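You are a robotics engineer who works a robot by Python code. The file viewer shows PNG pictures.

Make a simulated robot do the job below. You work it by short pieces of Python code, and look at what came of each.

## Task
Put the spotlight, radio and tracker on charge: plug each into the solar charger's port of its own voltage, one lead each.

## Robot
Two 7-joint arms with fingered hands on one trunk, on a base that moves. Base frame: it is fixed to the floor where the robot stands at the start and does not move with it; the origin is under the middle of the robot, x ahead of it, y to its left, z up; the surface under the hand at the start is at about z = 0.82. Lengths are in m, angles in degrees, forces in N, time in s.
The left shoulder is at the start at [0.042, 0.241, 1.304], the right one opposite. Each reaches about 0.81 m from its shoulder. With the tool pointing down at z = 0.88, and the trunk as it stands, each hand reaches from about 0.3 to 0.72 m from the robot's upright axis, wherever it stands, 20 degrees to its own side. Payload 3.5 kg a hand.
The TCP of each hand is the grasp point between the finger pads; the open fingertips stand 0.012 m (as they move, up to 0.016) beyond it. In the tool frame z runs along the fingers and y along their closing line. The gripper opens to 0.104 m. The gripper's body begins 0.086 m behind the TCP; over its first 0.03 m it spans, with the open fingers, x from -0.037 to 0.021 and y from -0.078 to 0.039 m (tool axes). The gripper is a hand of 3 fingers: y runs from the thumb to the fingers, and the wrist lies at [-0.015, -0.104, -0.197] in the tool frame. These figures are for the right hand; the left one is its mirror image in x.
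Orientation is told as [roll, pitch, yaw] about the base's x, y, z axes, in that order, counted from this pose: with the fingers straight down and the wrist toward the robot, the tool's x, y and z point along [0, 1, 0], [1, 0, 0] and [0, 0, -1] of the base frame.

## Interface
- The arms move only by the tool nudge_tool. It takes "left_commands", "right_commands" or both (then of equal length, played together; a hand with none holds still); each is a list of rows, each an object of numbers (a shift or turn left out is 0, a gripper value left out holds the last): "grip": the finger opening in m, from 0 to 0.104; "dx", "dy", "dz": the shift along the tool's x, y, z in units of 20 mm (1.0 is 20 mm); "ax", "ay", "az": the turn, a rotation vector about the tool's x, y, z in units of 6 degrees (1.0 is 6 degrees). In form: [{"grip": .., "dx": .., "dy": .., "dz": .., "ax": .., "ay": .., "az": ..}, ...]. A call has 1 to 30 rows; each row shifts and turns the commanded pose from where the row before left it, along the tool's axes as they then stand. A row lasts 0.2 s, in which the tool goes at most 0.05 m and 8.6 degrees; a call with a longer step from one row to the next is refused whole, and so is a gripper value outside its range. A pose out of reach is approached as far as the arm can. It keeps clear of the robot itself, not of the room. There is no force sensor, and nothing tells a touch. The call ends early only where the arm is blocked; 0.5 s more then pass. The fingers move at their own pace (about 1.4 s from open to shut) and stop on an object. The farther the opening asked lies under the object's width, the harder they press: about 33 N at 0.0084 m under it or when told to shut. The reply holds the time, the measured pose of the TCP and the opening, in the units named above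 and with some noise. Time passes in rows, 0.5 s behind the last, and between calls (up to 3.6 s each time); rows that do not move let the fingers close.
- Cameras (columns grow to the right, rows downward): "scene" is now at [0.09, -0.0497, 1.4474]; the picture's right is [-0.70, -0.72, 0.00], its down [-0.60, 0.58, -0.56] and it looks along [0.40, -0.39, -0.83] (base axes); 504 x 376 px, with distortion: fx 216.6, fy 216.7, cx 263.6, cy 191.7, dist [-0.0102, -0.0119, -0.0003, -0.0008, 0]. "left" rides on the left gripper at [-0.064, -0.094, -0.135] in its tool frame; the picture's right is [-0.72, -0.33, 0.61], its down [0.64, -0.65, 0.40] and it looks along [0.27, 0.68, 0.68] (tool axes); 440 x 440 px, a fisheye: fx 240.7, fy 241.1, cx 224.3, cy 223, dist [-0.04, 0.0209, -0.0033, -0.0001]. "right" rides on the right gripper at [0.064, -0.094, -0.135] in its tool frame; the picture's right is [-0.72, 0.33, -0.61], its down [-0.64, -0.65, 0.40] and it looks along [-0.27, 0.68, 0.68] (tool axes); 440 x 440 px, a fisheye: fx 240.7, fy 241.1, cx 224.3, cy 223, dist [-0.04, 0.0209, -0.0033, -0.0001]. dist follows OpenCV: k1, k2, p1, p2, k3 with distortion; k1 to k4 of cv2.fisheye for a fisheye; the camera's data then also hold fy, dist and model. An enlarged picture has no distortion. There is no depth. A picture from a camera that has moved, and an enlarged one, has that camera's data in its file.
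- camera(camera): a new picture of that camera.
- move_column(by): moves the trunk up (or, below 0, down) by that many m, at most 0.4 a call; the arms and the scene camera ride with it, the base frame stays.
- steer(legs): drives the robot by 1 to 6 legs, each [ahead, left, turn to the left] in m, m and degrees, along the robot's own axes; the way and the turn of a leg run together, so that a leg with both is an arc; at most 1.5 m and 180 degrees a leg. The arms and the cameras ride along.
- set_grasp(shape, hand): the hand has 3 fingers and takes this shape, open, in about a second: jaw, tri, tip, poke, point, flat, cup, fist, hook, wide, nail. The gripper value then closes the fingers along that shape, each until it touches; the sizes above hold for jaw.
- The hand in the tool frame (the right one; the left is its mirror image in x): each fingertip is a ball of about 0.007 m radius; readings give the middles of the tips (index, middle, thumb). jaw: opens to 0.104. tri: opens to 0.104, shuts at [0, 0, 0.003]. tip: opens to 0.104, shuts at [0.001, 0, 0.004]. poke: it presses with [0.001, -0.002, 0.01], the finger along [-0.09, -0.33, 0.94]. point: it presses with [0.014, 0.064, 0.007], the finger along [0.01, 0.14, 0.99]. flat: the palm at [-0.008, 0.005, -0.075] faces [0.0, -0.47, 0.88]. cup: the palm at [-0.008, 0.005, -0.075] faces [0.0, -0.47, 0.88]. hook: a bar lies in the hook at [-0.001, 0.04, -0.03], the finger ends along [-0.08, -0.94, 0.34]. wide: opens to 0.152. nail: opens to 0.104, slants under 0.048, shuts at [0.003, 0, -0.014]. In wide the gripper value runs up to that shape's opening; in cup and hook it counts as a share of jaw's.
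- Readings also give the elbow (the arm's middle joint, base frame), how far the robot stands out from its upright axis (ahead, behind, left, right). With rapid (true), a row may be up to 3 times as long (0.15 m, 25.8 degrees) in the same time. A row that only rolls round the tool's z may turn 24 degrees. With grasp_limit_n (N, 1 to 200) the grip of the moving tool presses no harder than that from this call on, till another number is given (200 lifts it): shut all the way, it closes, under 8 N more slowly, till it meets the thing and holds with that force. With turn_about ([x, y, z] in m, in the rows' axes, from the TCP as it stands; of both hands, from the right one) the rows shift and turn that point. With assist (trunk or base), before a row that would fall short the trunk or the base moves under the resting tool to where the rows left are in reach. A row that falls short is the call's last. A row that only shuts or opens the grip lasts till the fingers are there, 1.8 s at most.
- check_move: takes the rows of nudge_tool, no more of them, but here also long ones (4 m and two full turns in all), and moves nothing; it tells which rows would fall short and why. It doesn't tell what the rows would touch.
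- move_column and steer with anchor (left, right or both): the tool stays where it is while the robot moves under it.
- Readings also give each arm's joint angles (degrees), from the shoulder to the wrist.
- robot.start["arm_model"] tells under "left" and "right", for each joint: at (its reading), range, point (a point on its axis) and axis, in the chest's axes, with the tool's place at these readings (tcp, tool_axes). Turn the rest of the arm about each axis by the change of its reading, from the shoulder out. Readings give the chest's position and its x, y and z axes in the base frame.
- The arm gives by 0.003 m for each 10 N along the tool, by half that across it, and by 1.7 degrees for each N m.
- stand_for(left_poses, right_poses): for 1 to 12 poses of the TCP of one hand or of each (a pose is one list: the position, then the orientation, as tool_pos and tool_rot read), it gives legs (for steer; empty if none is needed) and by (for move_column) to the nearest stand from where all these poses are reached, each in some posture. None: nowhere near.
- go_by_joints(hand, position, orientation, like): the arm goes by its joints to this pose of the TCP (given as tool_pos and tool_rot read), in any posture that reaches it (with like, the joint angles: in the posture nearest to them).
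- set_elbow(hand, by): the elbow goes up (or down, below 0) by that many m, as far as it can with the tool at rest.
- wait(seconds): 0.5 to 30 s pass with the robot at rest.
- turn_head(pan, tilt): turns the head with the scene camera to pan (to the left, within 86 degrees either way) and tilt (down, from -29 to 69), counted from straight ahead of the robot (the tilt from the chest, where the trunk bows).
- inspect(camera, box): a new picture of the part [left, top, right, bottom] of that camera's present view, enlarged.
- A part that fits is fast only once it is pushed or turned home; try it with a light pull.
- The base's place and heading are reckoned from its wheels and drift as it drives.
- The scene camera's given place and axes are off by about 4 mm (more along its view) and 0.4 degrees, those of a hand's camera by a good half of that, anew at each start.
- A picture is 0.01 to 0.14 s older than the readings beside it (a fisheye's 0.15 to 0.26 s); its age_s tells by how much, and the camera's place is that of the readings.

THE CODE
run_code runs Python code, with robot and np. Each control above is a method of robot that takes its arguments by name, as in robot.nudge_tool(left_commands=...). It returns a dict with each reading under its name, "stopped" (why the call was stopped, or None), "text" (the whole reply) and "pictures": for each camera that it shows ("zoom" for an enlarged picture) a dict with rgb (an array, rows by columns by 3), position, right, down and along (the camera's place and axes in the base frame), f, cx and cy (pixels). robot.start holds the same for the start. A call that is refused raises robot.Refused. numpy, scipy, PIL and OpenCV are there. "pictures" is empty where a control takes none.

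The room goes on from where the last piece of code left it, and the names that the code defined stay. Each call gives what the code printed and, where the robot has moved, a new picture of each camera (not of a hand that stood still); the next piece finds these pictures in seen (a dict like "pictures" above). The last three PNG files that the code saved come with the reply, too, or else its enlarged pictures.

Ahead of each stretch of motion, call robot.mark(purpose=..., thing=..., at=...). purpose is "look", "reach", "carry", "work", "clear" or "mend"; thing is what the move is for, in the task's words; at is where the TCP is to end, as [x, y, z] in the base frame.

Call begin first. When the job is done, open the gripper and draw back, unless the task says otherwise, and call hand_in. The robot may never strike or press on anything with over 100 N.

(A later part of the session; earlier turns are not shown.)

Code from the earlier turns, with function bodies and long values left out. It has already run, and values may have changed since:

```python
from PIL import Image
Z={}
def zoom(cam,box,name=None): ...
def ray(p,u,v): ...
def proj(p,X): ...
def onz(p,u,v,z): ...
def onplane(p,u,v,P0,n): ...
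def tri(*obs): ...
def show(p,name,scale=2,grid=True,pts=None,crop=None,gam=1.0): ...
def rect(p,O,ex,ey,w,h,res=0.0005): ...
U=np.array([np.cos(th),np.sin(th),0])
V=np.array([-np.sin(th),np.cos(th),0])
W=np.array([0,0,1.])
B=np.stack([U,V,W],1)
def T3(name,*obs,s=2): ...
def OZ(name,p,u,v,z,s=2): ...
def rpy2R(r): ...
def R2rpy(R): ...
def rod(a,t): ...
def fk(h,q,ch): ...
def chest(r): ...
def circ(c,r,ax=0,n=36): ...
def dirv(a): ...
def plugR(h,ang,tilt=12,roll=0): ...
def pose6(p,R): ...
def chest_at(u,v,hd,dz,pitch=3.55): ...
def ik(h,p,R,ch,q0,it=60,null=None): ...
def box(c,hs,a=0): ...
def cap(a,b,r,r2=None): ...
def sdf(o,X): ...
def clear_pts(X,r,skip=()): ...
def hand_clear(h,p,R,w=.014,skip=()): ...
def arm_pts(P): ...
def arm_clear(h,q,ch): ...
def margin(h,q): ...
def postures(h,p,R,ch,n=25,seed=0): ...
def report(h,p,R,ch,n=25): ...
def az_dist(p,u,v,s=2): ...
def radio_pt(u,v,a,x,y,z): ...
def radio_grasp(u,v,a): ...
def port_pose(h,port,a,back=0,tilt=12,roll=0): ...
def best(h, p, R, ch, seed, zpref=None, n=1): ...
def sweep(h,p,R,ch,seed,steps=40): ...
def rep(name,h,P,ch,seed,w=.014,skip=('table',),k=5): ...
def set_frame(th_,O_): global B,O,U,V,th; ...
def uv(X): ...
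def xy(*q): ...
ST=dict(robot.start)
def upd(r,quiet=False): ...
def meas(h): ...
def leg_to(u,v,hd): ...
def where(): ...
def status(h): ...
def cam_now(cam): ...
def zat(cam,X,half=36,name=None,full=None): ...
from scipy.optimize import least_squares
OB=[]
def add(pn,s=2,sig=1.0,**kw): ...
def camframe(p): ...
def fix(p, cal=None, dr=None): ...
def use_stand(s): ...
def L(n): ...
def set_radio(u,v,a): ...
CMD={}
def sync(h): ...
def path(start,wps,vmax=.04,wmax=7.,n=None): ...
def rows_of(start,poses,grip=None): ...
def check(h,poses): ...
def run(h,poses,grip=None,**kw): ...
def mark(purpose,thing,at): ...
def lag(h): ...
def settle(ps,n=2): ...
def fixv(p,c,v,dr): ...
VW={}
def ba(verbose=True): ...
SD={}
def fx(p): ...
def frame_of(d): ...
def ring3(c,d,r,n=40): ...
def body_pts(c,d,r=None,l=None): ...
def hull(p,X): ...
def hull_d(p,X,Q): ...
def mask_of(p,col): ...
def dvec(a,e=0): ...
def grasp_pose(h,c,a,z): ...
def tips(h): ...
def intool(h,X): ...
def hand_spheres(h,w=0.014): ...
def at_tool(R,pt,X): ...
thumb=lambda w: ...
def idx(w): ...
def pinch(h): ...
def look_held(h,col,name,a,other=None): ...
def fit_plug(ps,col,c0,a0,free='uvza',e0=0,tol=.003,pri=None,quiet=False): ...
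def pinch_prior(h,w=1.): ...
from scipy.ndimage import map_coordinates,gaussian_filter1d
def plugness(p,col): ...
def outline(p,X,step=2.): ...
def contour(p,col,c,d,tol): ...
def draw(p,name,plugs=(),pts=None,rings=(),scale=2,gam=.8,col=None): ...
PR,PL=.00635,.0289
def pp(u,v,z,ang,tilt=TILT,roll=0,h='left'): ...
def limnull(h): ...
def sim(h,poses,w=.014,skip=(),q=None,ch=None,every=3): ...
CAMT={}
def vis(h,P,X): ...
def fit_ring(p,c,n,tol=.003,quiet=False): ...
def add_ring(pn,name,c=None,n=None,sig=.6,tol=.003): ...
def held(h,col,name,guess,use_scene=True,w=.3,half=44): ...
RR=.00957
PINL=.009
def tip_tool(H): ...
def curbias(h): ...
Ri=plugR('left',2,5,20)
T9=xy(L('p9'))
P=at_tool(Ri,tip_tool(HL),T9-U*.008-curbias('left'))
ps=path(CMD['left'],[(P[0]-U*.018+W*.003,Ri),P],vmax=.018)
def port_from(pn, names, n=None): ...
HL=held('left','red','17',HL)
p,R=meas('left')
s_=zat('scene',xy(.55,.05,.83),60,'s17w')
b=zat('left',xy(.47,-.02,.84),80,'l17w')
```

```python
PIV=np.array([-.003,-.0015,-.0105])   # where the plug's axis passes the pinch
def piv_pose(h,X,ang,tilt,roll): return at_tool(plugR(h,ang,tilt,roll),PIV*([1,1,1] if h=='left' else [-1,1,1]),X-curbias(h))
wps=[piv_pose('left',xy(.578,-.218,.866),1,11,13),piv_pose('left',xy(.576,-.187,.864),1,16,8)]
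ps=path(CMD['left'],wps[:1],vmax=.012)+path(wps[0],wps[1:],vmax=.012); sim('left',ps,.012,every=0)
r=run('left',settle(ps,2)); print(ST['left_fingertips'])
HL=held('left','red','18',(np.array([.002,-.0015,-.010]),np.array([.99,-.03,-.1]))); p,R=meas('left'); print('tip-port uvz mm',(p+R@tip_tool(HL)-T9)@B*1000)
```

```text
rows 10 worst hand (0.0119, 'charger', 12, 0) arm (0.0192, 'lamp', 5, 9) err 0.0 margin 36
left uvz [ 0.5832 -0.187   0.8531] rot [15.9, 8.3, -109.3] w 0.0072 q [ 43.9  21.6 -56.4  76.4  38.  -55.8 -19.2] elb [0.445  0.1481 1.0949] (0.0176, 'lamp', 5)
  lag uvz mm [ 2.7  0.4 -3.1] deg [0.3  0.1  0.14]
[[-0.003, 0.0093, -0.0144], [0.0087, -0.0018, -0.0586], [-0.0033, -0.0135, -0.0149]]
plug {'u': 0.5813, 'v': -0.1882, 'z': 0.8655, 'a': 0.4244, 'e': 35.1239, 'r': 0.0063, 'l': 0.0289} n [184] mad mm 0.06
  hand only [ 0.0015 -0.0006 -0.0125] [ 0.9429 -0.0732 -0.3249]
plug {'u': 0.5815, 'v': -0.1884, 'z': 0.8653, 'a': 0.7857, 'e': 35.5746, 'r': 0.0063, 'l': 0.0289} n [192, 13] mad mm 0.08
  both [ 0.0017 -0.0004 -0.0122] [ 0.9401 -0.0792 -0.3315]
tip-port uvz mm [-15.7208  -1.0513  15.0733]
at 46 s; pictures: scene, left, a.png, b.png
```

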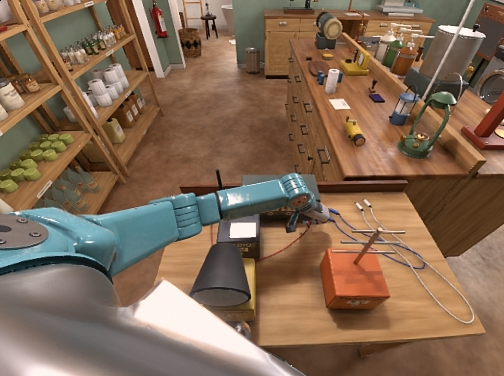

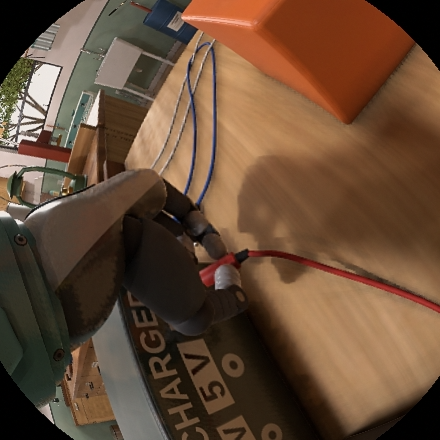

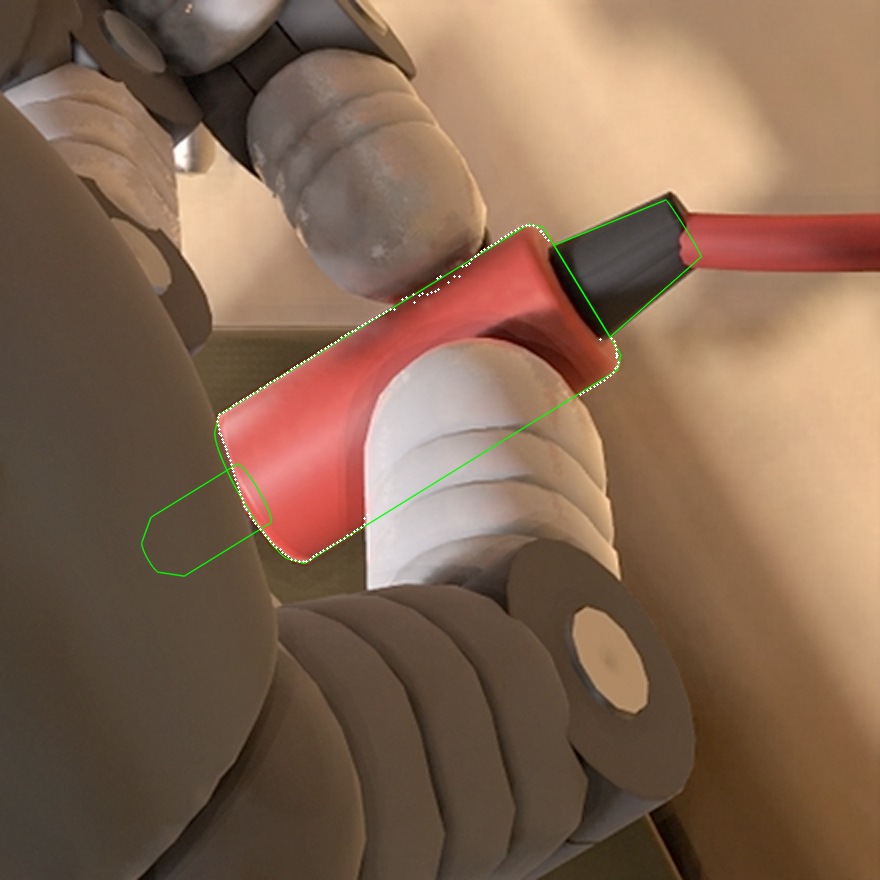

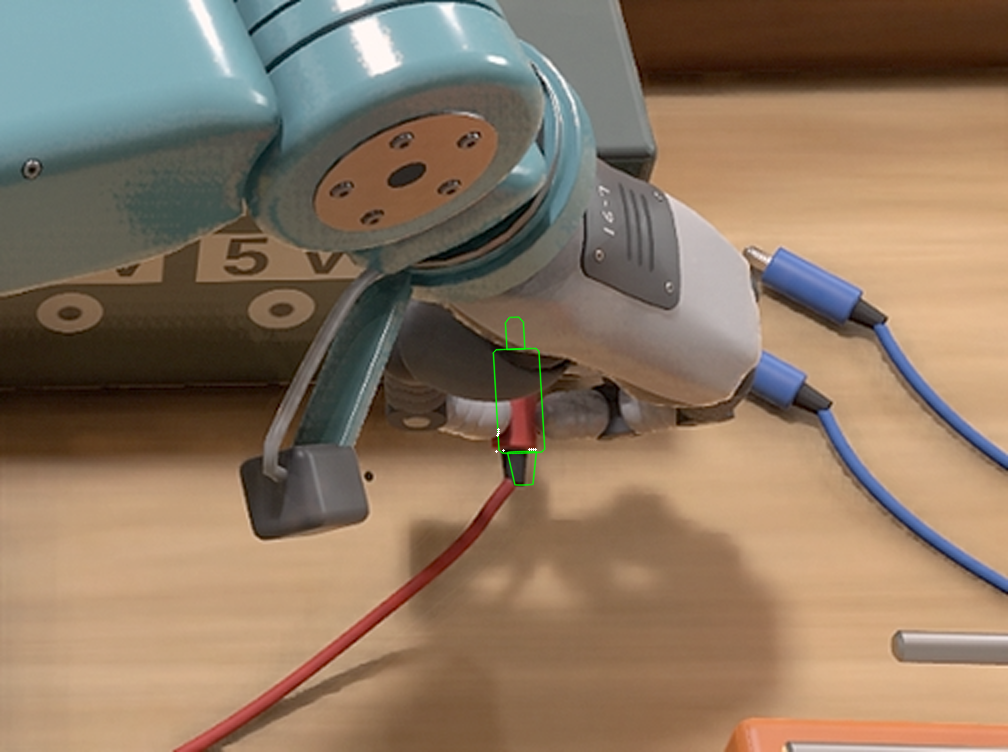

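```python
def arm_pts(P):
    t=np.linspace(0,1,12)[:,None]
    return np.vstack([P[5]+t*(P[3]-P[5]),P[3]+t*(P[1]-P[3])]),np.r_[np.linspace(.04,.052,12),[.055]*12]
wps=[piv_pose('left',xy(.570,-.187,.845),0,20,3),piv_pose('left',xy(.568,-.187,.8265),0,21,0)]
ps=path(CMD['left'],wps,vmax=.008)
qs=sweep('left',*CMD['left'],chest(ST),ST['left_joint angles'])
for q in qs:
    z=fk('left',q,chest(ST))[2][3][2]
    if 1.09<z<1.24: print(round(z,3),q.round(0),end=' '); sim('left',ps,.012,q=q,every=0,skip=('table',))
```

```text
1.093 [ 44.  22. -56.  77.  38. -56. -19.] rows 7 worst hand (0.0232, 'charger', 6, 0) arm (-0.0023, 'lamp', 7, 6) err 0.0 margin 45
1.104 [ 47.  23. -62.  77.  40. -54. -16.] rows 7 worst hand (0.0232, 'charger', 6, 0) arm (0.0063, 'lamp', 7, 6) err 0.0 margin 47
1.116 [ 50.  25. -67.  77.  42. -51. -12.] rows 7 worst hand (0.0232, 'charger', 6, 0) arm (0.0146, 'lamp', 7, 6) err 0.0 margin 48
1.127 [ 53.  26. -73.  77.  44. -49.  -9.] rows 7 worst hand (0.0232, 'charger', 6, 0) arm (0.0225, 'aerial', 7, 0) err 0.0 margin 49
1.139 [ 57.  27. -79.  77.  46. -47.  -6.] rows 7 worst hand (0.0232, 'charger', 6, 0) arm (0.0177, 'aerial', 7, 0) err 0.0 margin 50
1.151 [ 60.  27. -84.  77.  48. -44.  -3.] rows 7 worst hand (0.0232, 'charger', 6, 0) arm (0.0138, 'aerial', 7, 0) err 0.0 margin 50
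1.163 [ 64.  27. -90.  77.  49. -42.   1.] rows 7 worst hand (0.0232, 'charger', 6, 0) arm (0.0116, 'aerial', 7, 0) err 0.0 margin 50
1.176 [ 67.  27. -96.  77.  51. -39.   4.] rows 7 worst hand (0.0232, 'charger', 6, 0) arm (0.0113, 'aerial', 7, 0) err 0.0 margin 50
1.188 [  71.   27. -102.   77.   52.  -37.    7.] rows 7 worst hand (0.0232, 'charger', 6, 0) arm (0.0114, 'aerial', 7, 1) err 0.0 margin 46
1.2 [  74.   26. -107.   77.   53.  -34.   11.] rows 7 worst hand (0.0232, 'charger', 6, 0) arm (0.0115, 'aerial', 7, 2) err 0.0 margin 40
1.213 [  77.   25. -113.   77.   54.  -31.   14.] rows 7 worst hand (0.0232, 'charger', 6, 0) arm (0.0116, 'aerial', 7, 3) err 0.0 margin 35
1.224 [  80.   23. -118.   77.   55.  -29.   18.] rows 7 worst hand (0.0232, 'charger', 6, 0) arm (0.0119, 'aerial', 7, 4) err 0.0 margin 29
1.236 [  83.   22. -123.   77.   55.  -26.   23.] rows 7 worst hand (0.0232, 'charger', 6, 0) arm (0.0124, 'aerial', 7, 5) err 0.0 margin 25
at 46 s; pictures: none, as the robot has not moved
```

```python
mark('mend','radio lead, level the plug in the pinch',wps[-1][0])
r=upd(robot.set_elbow(hand='left',by=.035)); status('left'); lag('left')
wps=[piv_pose('left',xy(.570,-.187,.845),0,20,3),piv_pose('left',xy(.568,-.187,.8255),0,21,0)]
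ps=path(CMD['left'],wps,vmax=.007); sim('left',ps,.012,every=0,skip=('table',))
r=run('left',settle(ps,2)); print(ST['left_fingertips'],uv(tips('left')))
HL=held('left','red','19',(np.array([.002,-.0015,-.010]),np.array([.95,0,.3])),use_scene=False)
```

```text
left uvz [ 0.5832 -0.1873  0.8533] rot [16.0, 8.3, -109.3] w 0.0072 q [ 54.8  26.  -75.5  76.6  45.  -48.1  -7.9] elb [0.479  0.1511 1.1317] (0.0207, 'aerial', 7)
  lag uvz mm [ 2.7  0.  -2.9] deg [0.3  0.01 0.12]
rows 7 worst hand (0.0232, 'charger', 6, 0) arm (0.0204, 'aerial', 7, 0) err 0.0 margin 50
left uvz [ 0.574  -0.1884  0.82  ] rot [20.8, -0.1, -110.3] w 0.0074 q [ 46.4  27.5 -73.8  77.3  31.2 -35.1  -3. ] elb [0.4564 0.1701 1.1049] (0.0244, 'lamp', 7)
  lag uvz mm [2.2 0.2 0.3] deg [-0.1   0.2   0.12]
[[-0.003, 0.0093, -0.0144], [0.0081, -0.0024, -0.0588], [-0.002, -0.0125, -0.0153]] [[ 0.5661 -0.1977  0.8324]
 [ 0.5607 -0.1859  0.8778]
 [ 0.5667 -0.1759  0.8336]]
plug {'u': 0.5739, 'v': -0.1875, 'z': 0.8311, 'a': -3.7659, 'e': 11.1921, 'r': 0.0063, 'l': 0.0289} n [171] mad mm 0.05
  hand only [ 0.0038 -0.0009 -0.0104] [0.9838 0.0669 0.1662]
at 49 s; pictures: scene, left, a.png, b.png
```

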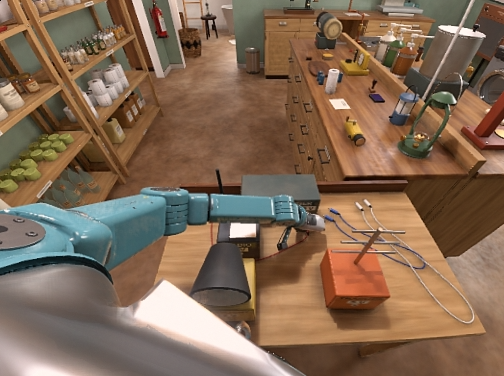

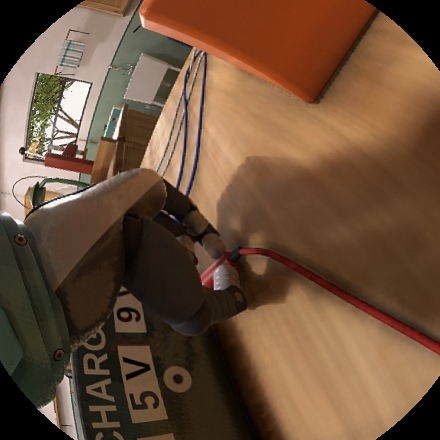

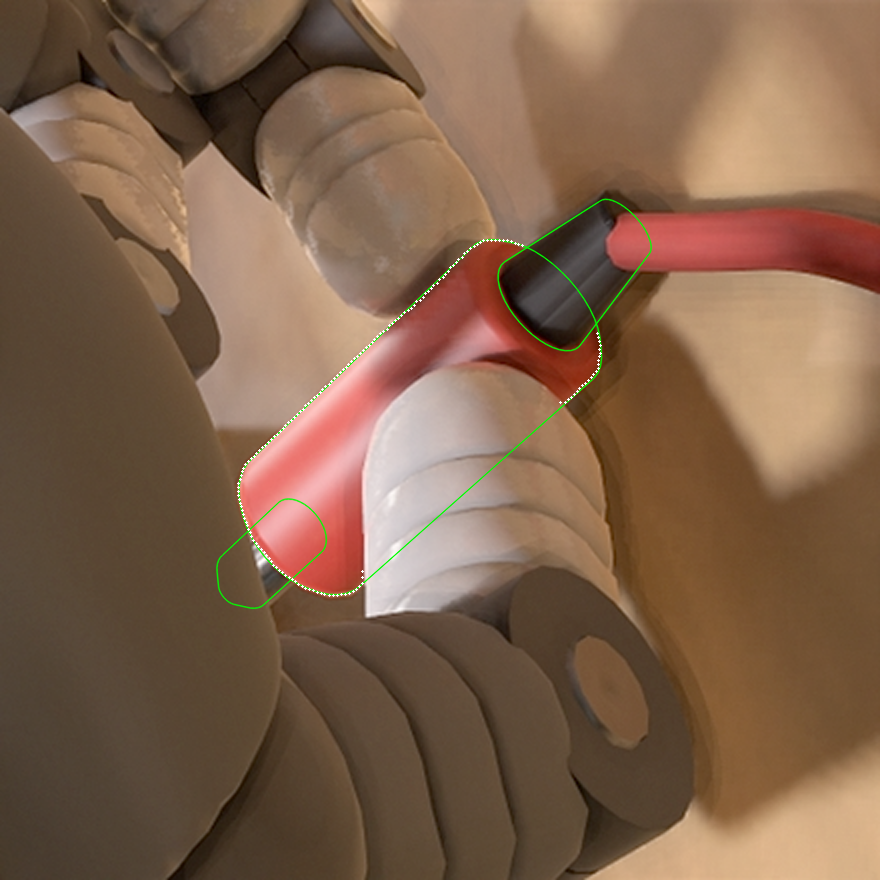

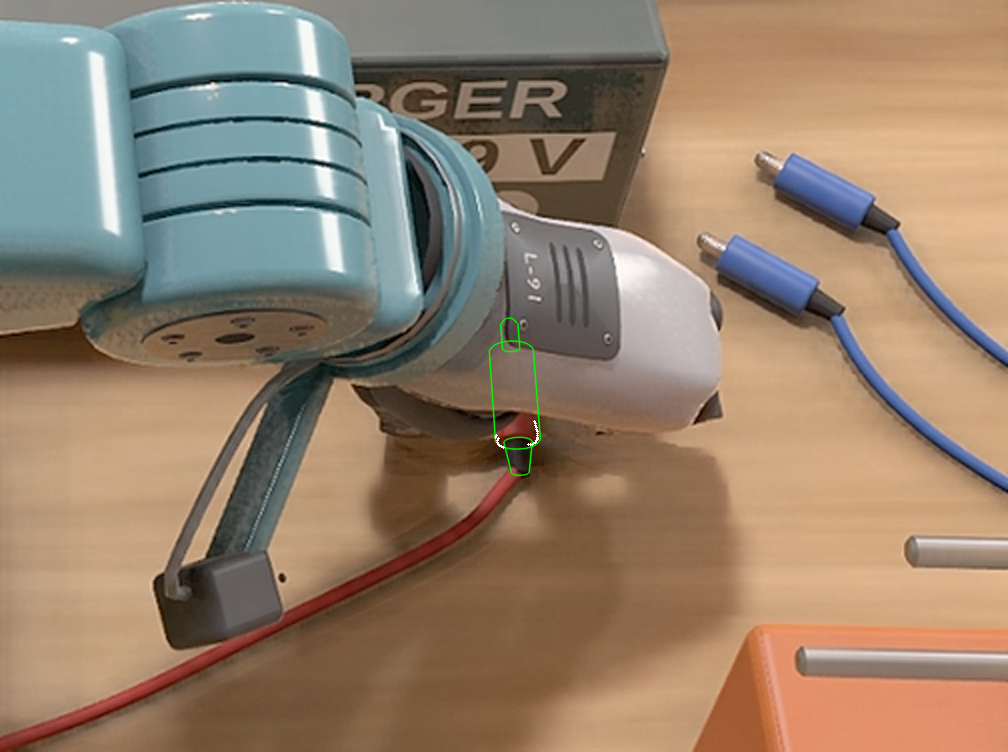

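```python
p0,R0_=CMD['left']
ps=[(p0+U*.0015*k-W*.0006*k,R0_) for k in (1,2,3)]
r=run('left',settle(ps,2),grip=[None,None,None,0.,None],grasp_limit_n=12)
r=run('left',[CMD['left']]*3,grip=[0.,None,None],grasp_limit_n=22); print(ST['left_fingertips'],uv(tips('left')))
HL=held('left','red','20',(HL[0],np.array([.95,0.03,.3])),use_scene=False)
```

```text
left uvz [ 0.5762 -0.1895  0.8178] rot [20.7, 0.0, -110.3] w 0.0081 q [ 46.7  27.3 -74.1  76.2  32.1 -34.4  -3.8] elb [0.4548 0.1706 1.1051] (0.0253, 'lamp', 7)
  lag uvz mm [-0.1 -0.9 -0.1] deg [-0.    0.3   0.12]
left uvz [ 0.5763 -0.1893  0.8179] rot [20.7, 0.0, -110.3] w 0.0069 q [ 46.7  27.3 -74.1  76.2  32.1 -34.4  -3.8] elb [0.4548 0.1706 1.1051] (0.0253, 'lamp', 7)
  lag uvz mm [-0.1 -0.8  0. ] deg [-0.    0.3   0.12]
[[-0.0041, 0.0091, -0.014], [0.0081, -0.0024, -0.0588], [-0.0029, -0.013, -0.015]] [[ 0.5675 -0.1985  0.8295]
 [ 0.5631 -0.187   0.8758]
 [ 0.5682 -0.1764  0.8309]]
plug {'u': 0.5742, 'v': -0.1873, 'z': 0.8282, 'a': -1.8301, 'e': 0.9271, 'r': 0.0063, 'l': 0.0289} n [158] mad mm 0.02
  hand only [ 0.0017 -0.002  -0.0103] [0.9405 0.0341 0.3381]
at 51 s; pictures: scene, a.png, b.png
```

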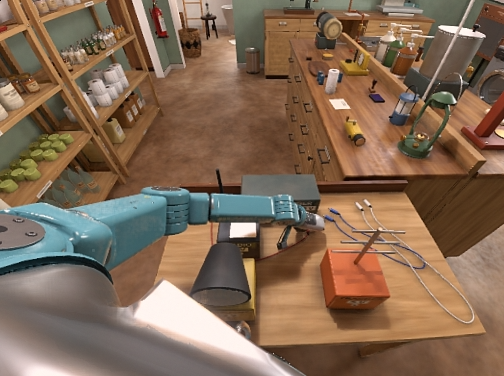

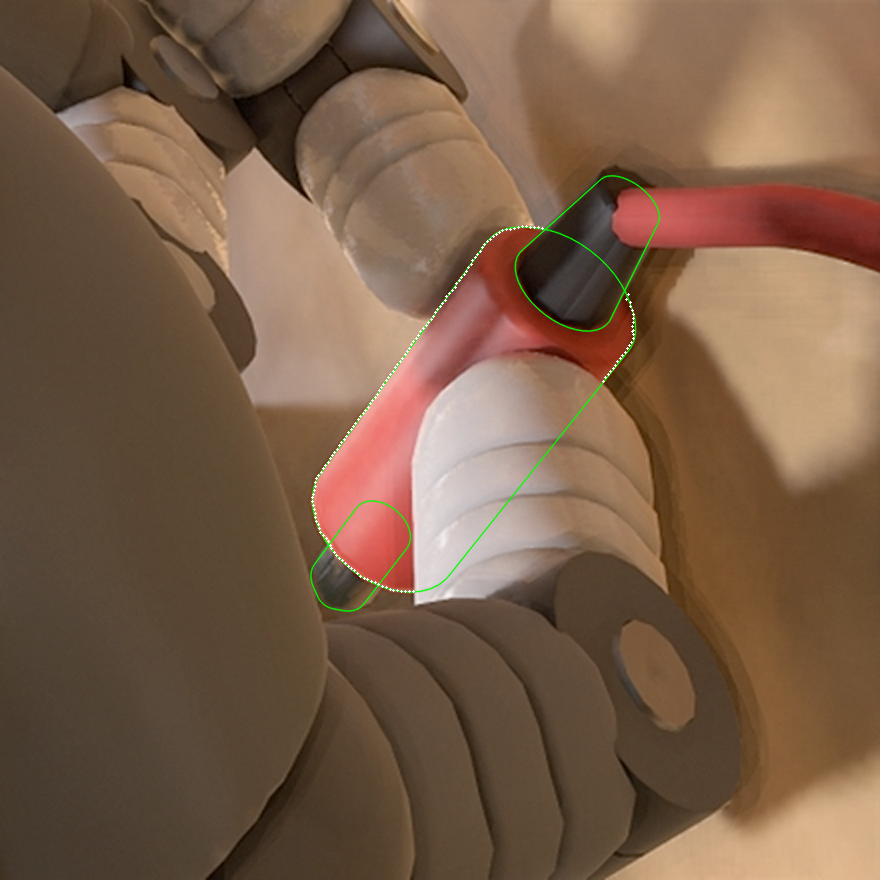

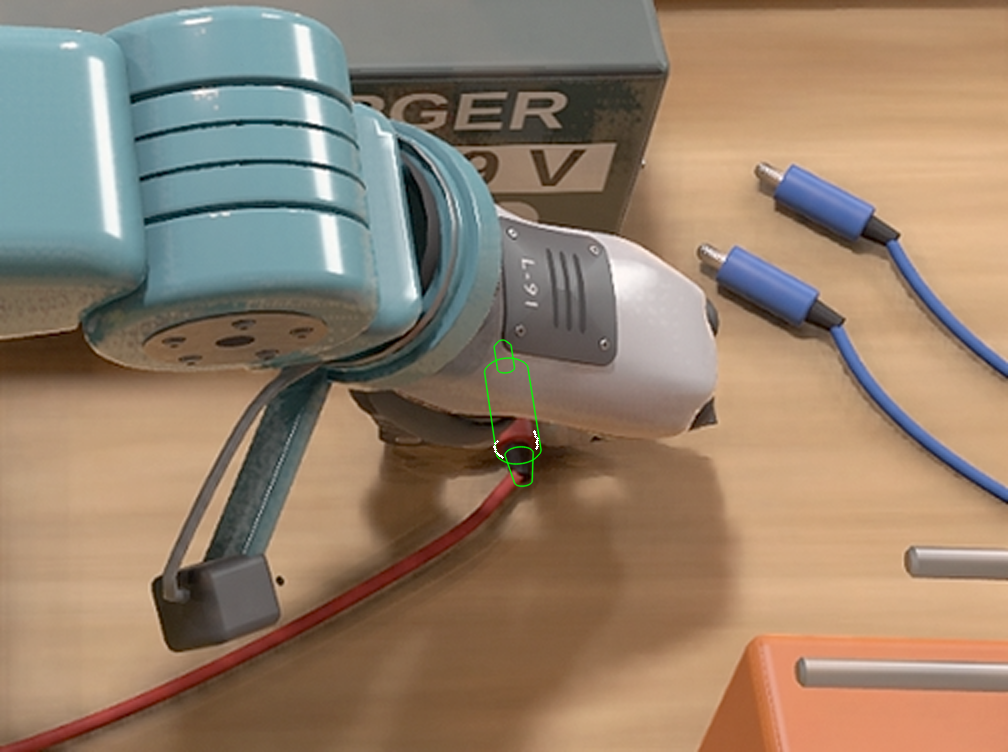

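```python
Ri=plugR('left',1.2,20.5,3); print('plug dir uvz',(Ri@HL[1])@B)
T9=xy(L('p9'))+B@np.array([.0005,-.001,-.0006])
P=at_tool(Ri,tip_tool(HL),T9-U*.009-B@np.array([.001,0,-.001]))
ps=path(CMD['left'],[(CMD['left'][0]+W*.015,CMD['left'][1]),P],vmax=.011); sim('left',ps,.012,every=0,skip=('table',))
mark('carry','radio lead into the 9 V port',P[0])
r=run('left',settle(ps,2))
b=zat('left',xy(L('p5'))*.5+xy(L('p24'))*.5,64,'l21'); port_from('l21',('p5','p24'))
HL=held('left','red','21',HL,use_scene=False); p,R=meas('left'); print('tip-port uvz mm',(p+R@tip_tool(HL)-xy(L('p9')))@B*1000)
draw(fx(Z['l21p']),'a',[(p+R@HL[0],R@HL[1])],rings=[(xy(L('p9')),U,RR),(xy(L('p9')),U,.003)],gam=.55,col='red')
draw(fx(b),'c',rings=[(xy(L(n)),U,RR) for n in('p9','p5','p24')],gam=.6);
```

```text
plug dir uvz [ 0.9998 -0.0138  0.0109]
rows 5 worst hand (0.0196, 'charger', 6, 4) arm (0.0254, 'aerial', 7, 4) err 0.0 margin 51
left uvz [ 0.586  -0.1899  0.85  ] rot [20.5, 3.2, -109.1] w 0.007 q [ 50.9  28.  -73.7  79.8  35.7 -42.8  -4.2] elb [0.4709 0.1641 1.1236] (0.026, 'aerial', 7)
  lag uvz mm [ 0.6 -0.7 -3.6] deg [0.2  0.   0.12]
ring [ 0.6169 -0.1269  0.8632] r 9.74 mad 0.002 90
ring [ 0.6173 -0.0644  0.8632] r 9.7 mad 0.032 63
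 scale by rings 1.0154 by spacing 1.0113 shift mm on plane [array([ 0.  , -1.84, -0.65]), array([ 0.  , -1.15, -0.68])] scaled [array([-1.58, -1.58,  0.43]), array([-1.58, -1.58,  0.4 ])]
plug {'u': 0.5843, 'v': -0.19, 'z': 0.8622, 'a': -0.8364, 'e': 8.6281, 'r': 0.0063, 'l': 0.0289} n [165] mad mm 0.04
  hand only [ 0.0027 -0.0006 -0.012 ] [0.9786 0.0289 0.2037]
tip-port uvz mm [-8.8488 -3.2623  1.9044]
at 53 s; pictures: scene, left, b.png, a.png, c.png
```

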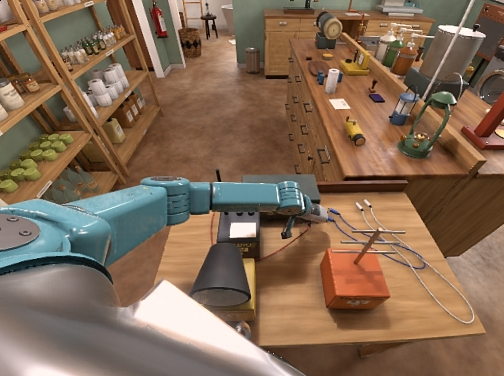

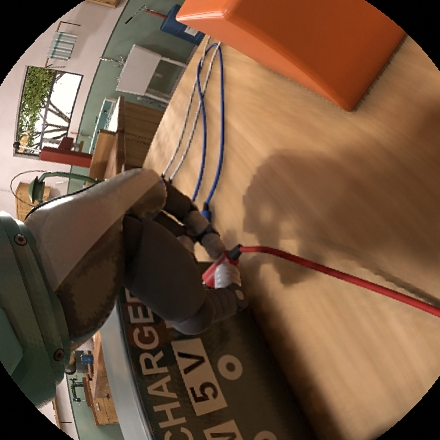

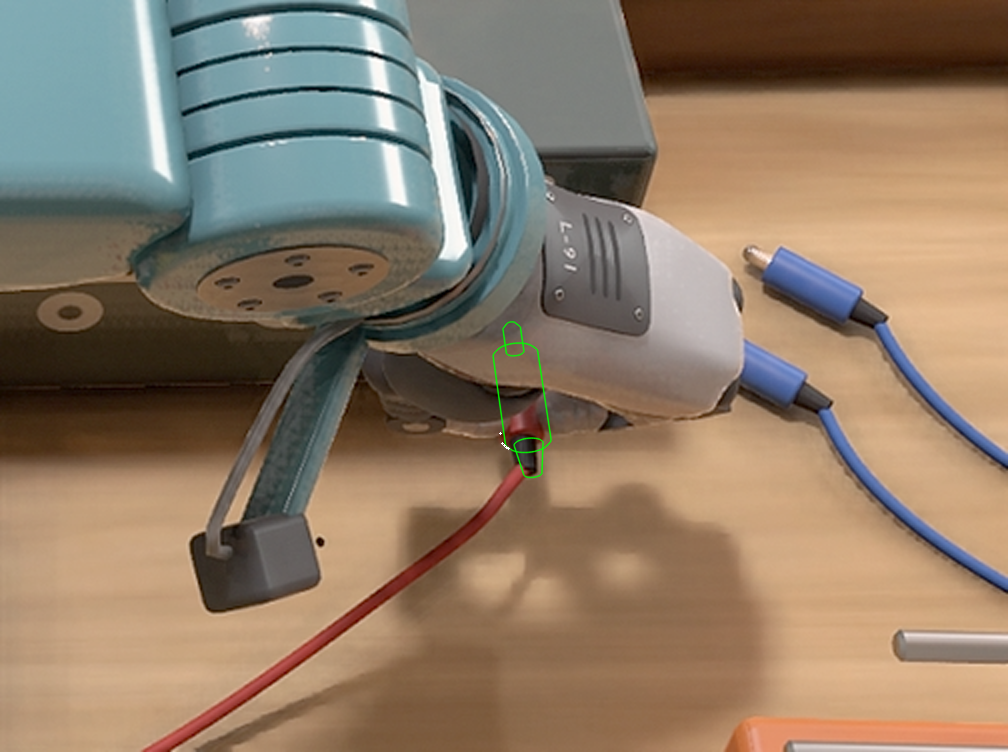

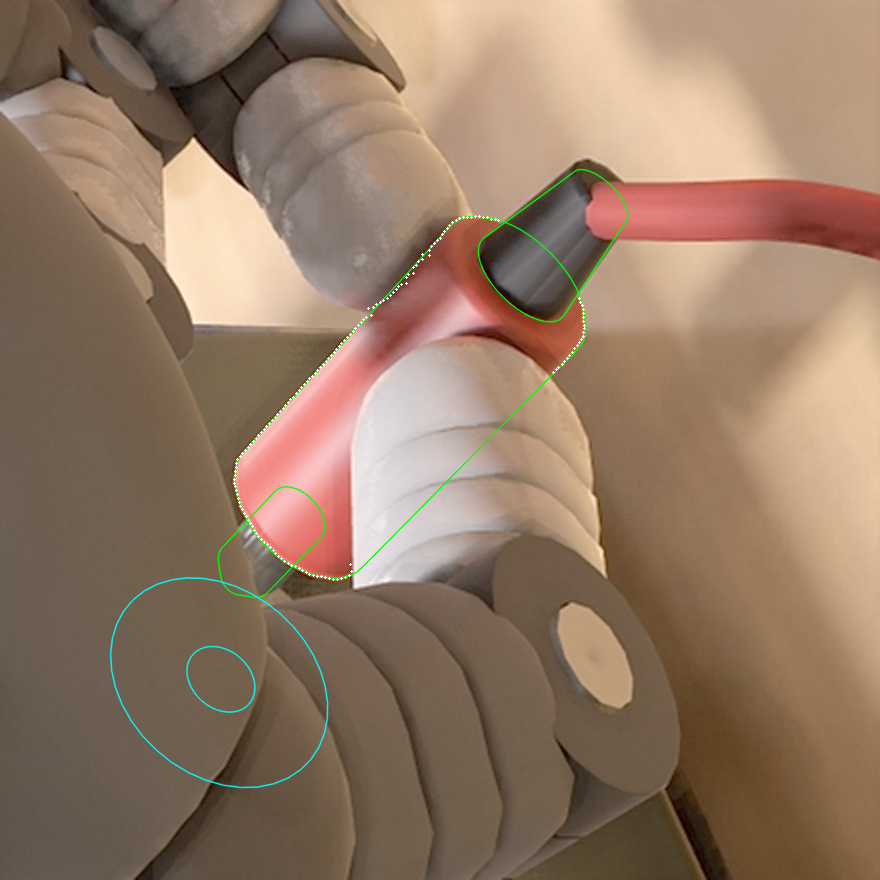

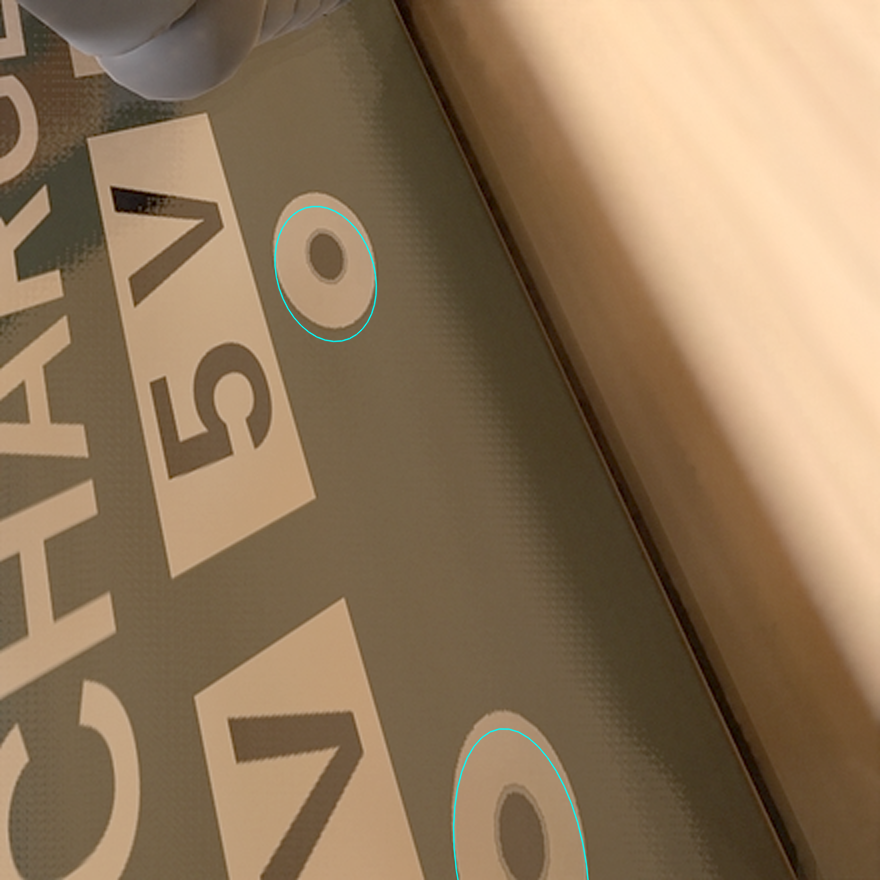

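```python
def shift_cmd(h,dp,dR=None,about=None):
    p,R=CMD[h]; dR=np.eye(3) if dR is None else dR; X=p+R@about if about is not None else p
    return X+dR@(p-X)+dp,dR@R
err=B@np.array([-7.1,-1.7,1.4])/1000
P=shift_cmd('left',-err-U*.002,rod(V,np.radians(5)),tip_tool(HL))
mark('work','radio lead into the 9 V port',P[0]+U*.011)
r=run('left',settle(path(CMD['left'],[P],n=3),2))
def rel_charger(h,col,name,target,names,H):
    f=cam_now(h); cs=[];px=[];rs=[];qs=[]
    for k in names:
        p=zat(h,xy(L(k)),37,h[0]+name+k,f); c,r_,x=fit_ring(p,xy(L(k)),U,quiet=True); cs.append(c); rs.append(r_); o=fx(p)['position']
    s1=np.mean(rs)/RR; s2=np.linalg.norm(cs[0]-cs[-1])/np.linalg.norm(L(names[0])-L(names[-1])) if len(names)>1 else s1; sc=.3*s1+.7*s2
    sh=[o+(c-o)/sc-xy(L(k)) for c,k in zip(cs,names)]; print('scale',round(s1,4),round(s2,4),'shift',[(s@B*1000).round(2) for s in sh])
    T=xy(L(target))+sh[0]; H=held(h,col,name,H,use_scene=False); p,R=meas(h); e=p+R@tip_tool(H)-T; print('tip-port uvz mm',(e@B*1000).round(2))
    draw(fx(Z[h[0]+name+'p']),'a',[(p+R@H[0],R@H[1])],rings=[(T,U,RR),(T,U,.003)],gam=.55,col=col); return H,e,T
HL,err,T=rel_charger('left','red','22','p9',('p5','p24'),HL)
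```

```text
left uvz [ 0.5894 -0.1867  0.8514] rot [15.4, 3.2, -109.5] w 0.007 q [ 53.6  28.5 -75.2  76.6  47.1 -41.1  -9.5] elb [0.478  0.1654 1.1274] (0.0141, 'aerial', 7)
  lag uvz mm [ 0.2  0.8 -2.7] deg [ 0.11  0.1  -0.  ]
scale 1.0142 1.0067 shift [array([-1.13,  0.52, -0.22]), array([-1.14,  0.38,  0.1 ])]
plug {'u': 0.5893, 'v': -0.1857, 'z': 0.8614, 'a': -0.9309, 'e': 4.2231, 'r': 0.0063, 'l': 0.0289} n [165] mad mm 0.05
  hand only [ 0.0026 -0.0016 -0.0096] [0.981  0.0281 0.1921]
tip-port uvz mm [-2.51  0.46 -0.5 ]
at 54 s; pictures: scene, left, b.png, a.png
```

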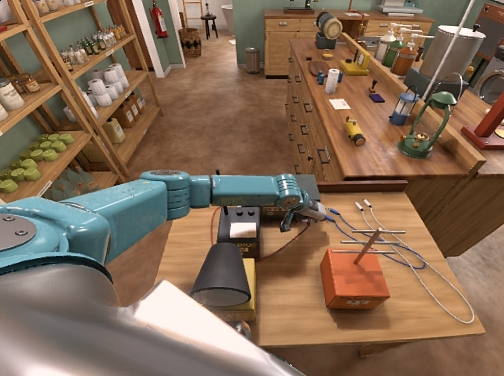

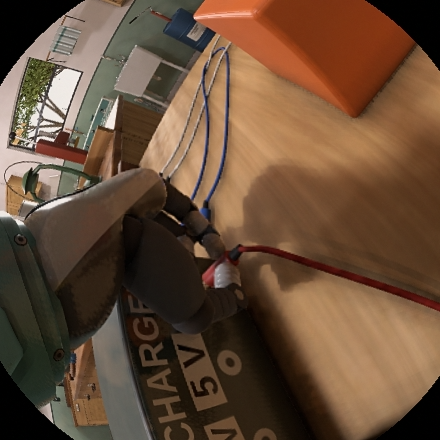

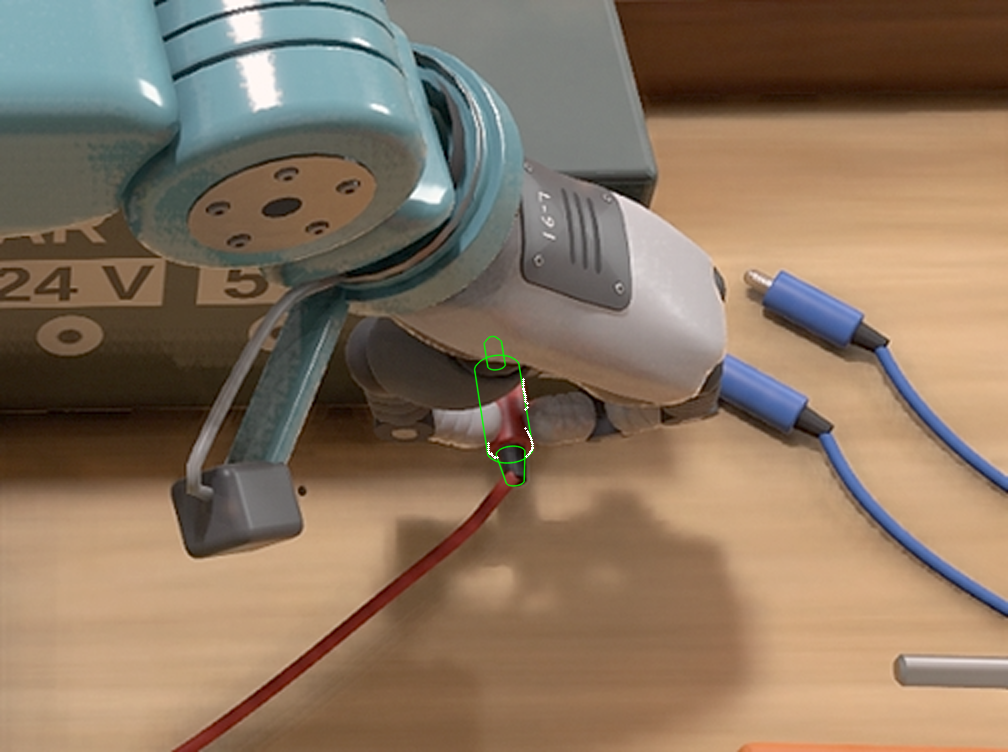

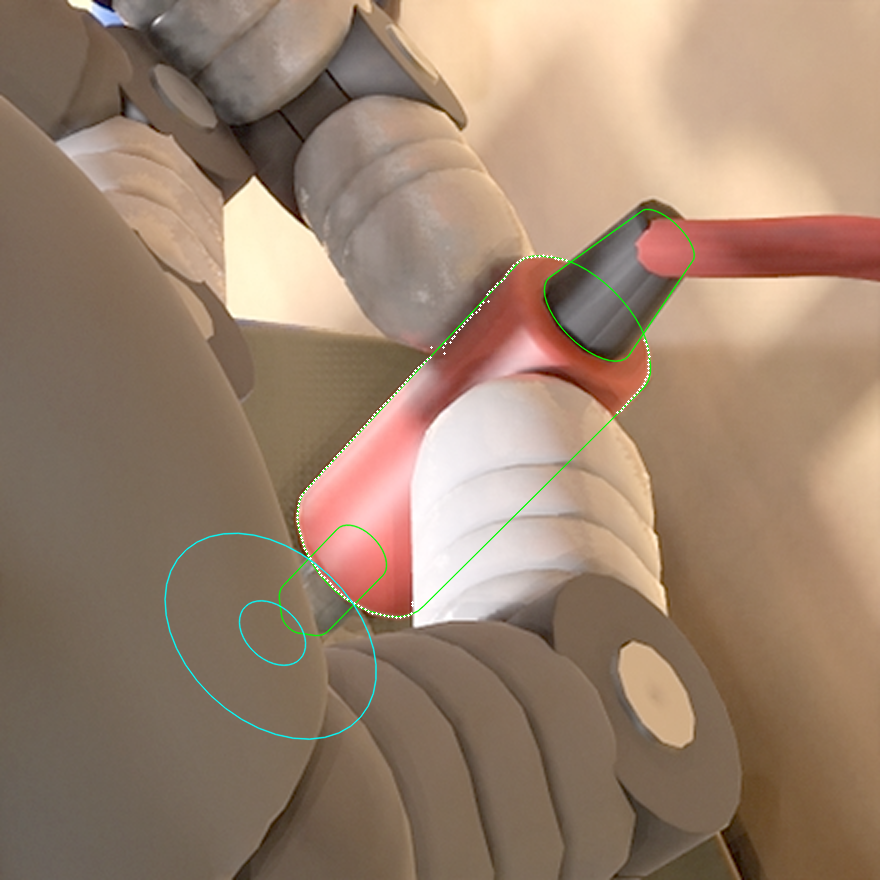

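```python
P=shift_cmd('left',B@np.array([.007,-.0004,.0005]))
r=run('left',settle(path(CMD['left'],[P],n=4),2))
HL,err,T=rel_charger('left','red','23','p9',('p5','p24'),HL)
```

```text
left uvz [ 0.5969 -0.188   0.8508] rot [15.4, 3.2, -109.5] w 0.0059 q [ 54.2  27.9 -75.3  74.5  48.9 -40.4 -11.5] elb [0.4775 0.1595 1.1323] (0.0117, 'aerial', 7)
  lag uvz mm [ 0.7 -0.1 -3.8] deg [ 0.11  0.1  -0.  ]
scale 1.0193 1.0139 shift [array([-1.86, -1.78, -0.67]), array([-1.87, -1.88, -0.51])]
plug {'u': 0.5973, 'v': -0.1898, 'z': 0.8608, 'a': -13.3328, 'e': -11.6944, 'r': 0.0063, 'l': 0.0289} n [128] mad mm 0.11
  hand only [ 0.003   0.0013 -0.0097] [0.8648 0.2521 0.4342]
tip-port uvz mm [ 5.16 -6.23 -7.08]
at 55 s; pictures: scene, left, b.png, a.png
```

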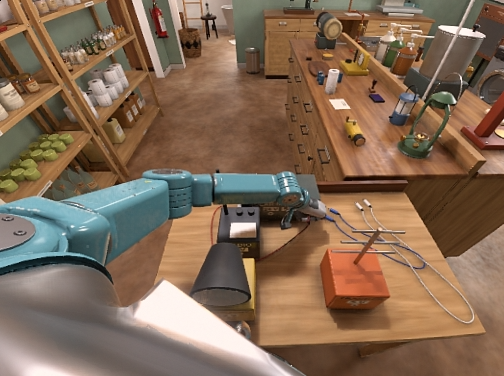

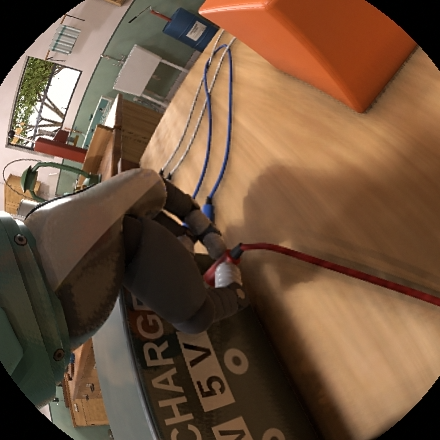

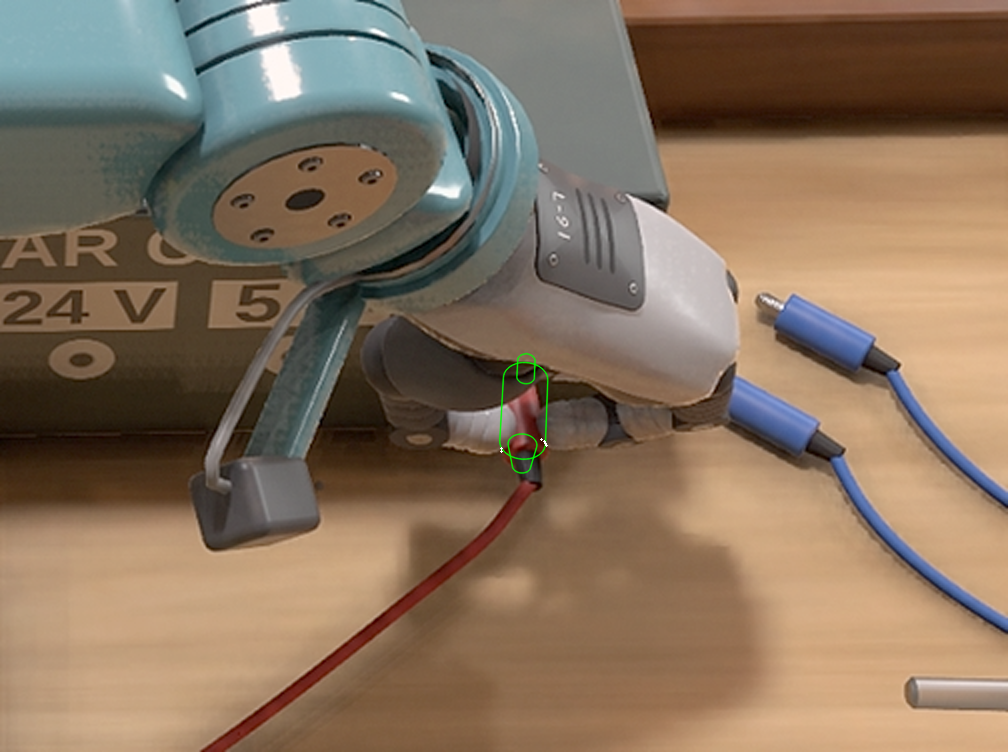

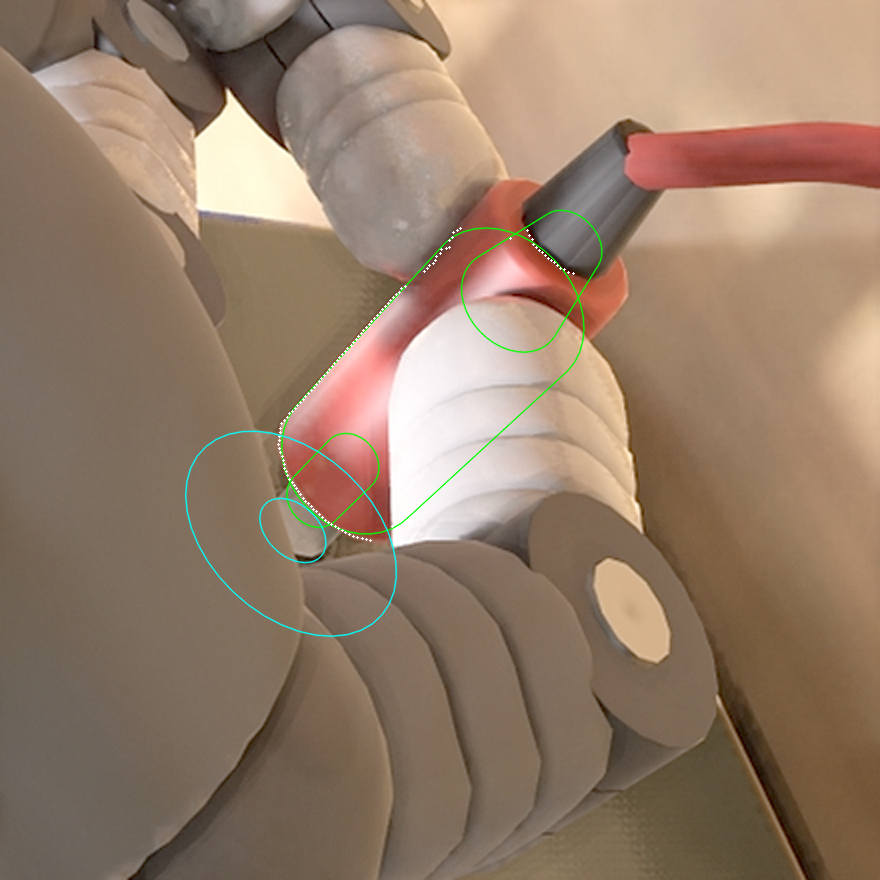

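```python
f=cam_now('left'); C=CAMT['left']
Rf=np.stack([f['right'],f['down'],f['along']],1)@np.stack([C['right'],C['down'],C['along']],1).T; pf=f['position']-Rf@C['position']
print('pic tool - reading mm',(pf-meas('left')[0])@B*1000,R2rpy(Rf),ST['left_tool_rot'],ST['chest position'],ST['left_fingertips'])
for n in('l21p','l22p','l23p'):
    p=Z[n]; print(n,(p['position']-np.array(p['ST']['left_tool_pos']))@rpy2R(p['ST']['left_tool_rot']),p['ST']['time_s'],p['age_s'],[k for k in VW if k[1]==p['ST']['time_s']])
p,R=meas('left')
cc,a,e=fit_plug([fx(Z['l23p'])],'red',p+R@np.array([.0005,-.0015,-.0105]),0,'uvzae',e0=4,tol=.002,pri=pinch_prior('left',.3)); print(intool('left',cc),dvec(a,e)@R,(cc+dvec(a,e)*(PL/2+PINL)-T)@B*1000)
draw(fx(Z['l23p']),'a',[(cc,dvec(a,e))],rings=[(T,U,RR),(T,U,.003)],gam=.55,col='red')
Image.fromarray(np.hstack([draw(fx(Z[n]),None,scale=1,pts=[np.array(Z[n]['ST']['left_tool_pos'])]) for n in('l21p','l22p','l23p')])).save('b.png')
```

```text
pic tool - reading mm [-2.0544 -2.4806  0.2233] [  15.2647    3.1783 -109.5417] [15.4, 3.2, -109.5] [0.0752, -0.043, 1.3049] [[-0.0041, 0.0091, -0.014], [0.0081, -0.0024, -0.0588], [-0.0045, -0.0116, -0.0154]]
l21p [-0.0646 -0.0944 -0.1367] 52.4 0.242 []
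l22p [-0.0648 -0.0956 -0.1352] 53.7 0.235 []
l23p [-0.0665 -0.0933 -0.1365] 55.2 0.24 []
plug {'u': 0.593, 'v': -0.1886, 'z': 0.862, 'a': -0.6988, 'e': 2.8555, 'r': 0.0063, 'l': 0.0289} n [164] mad mm 0.05
[-0.0008 -0.0001 -0.0119] [0.9761 0.0255 0.2156] [ 1.9155 -0.0212  0.0391]
at 55 s; pictures: a.png, b.png
```

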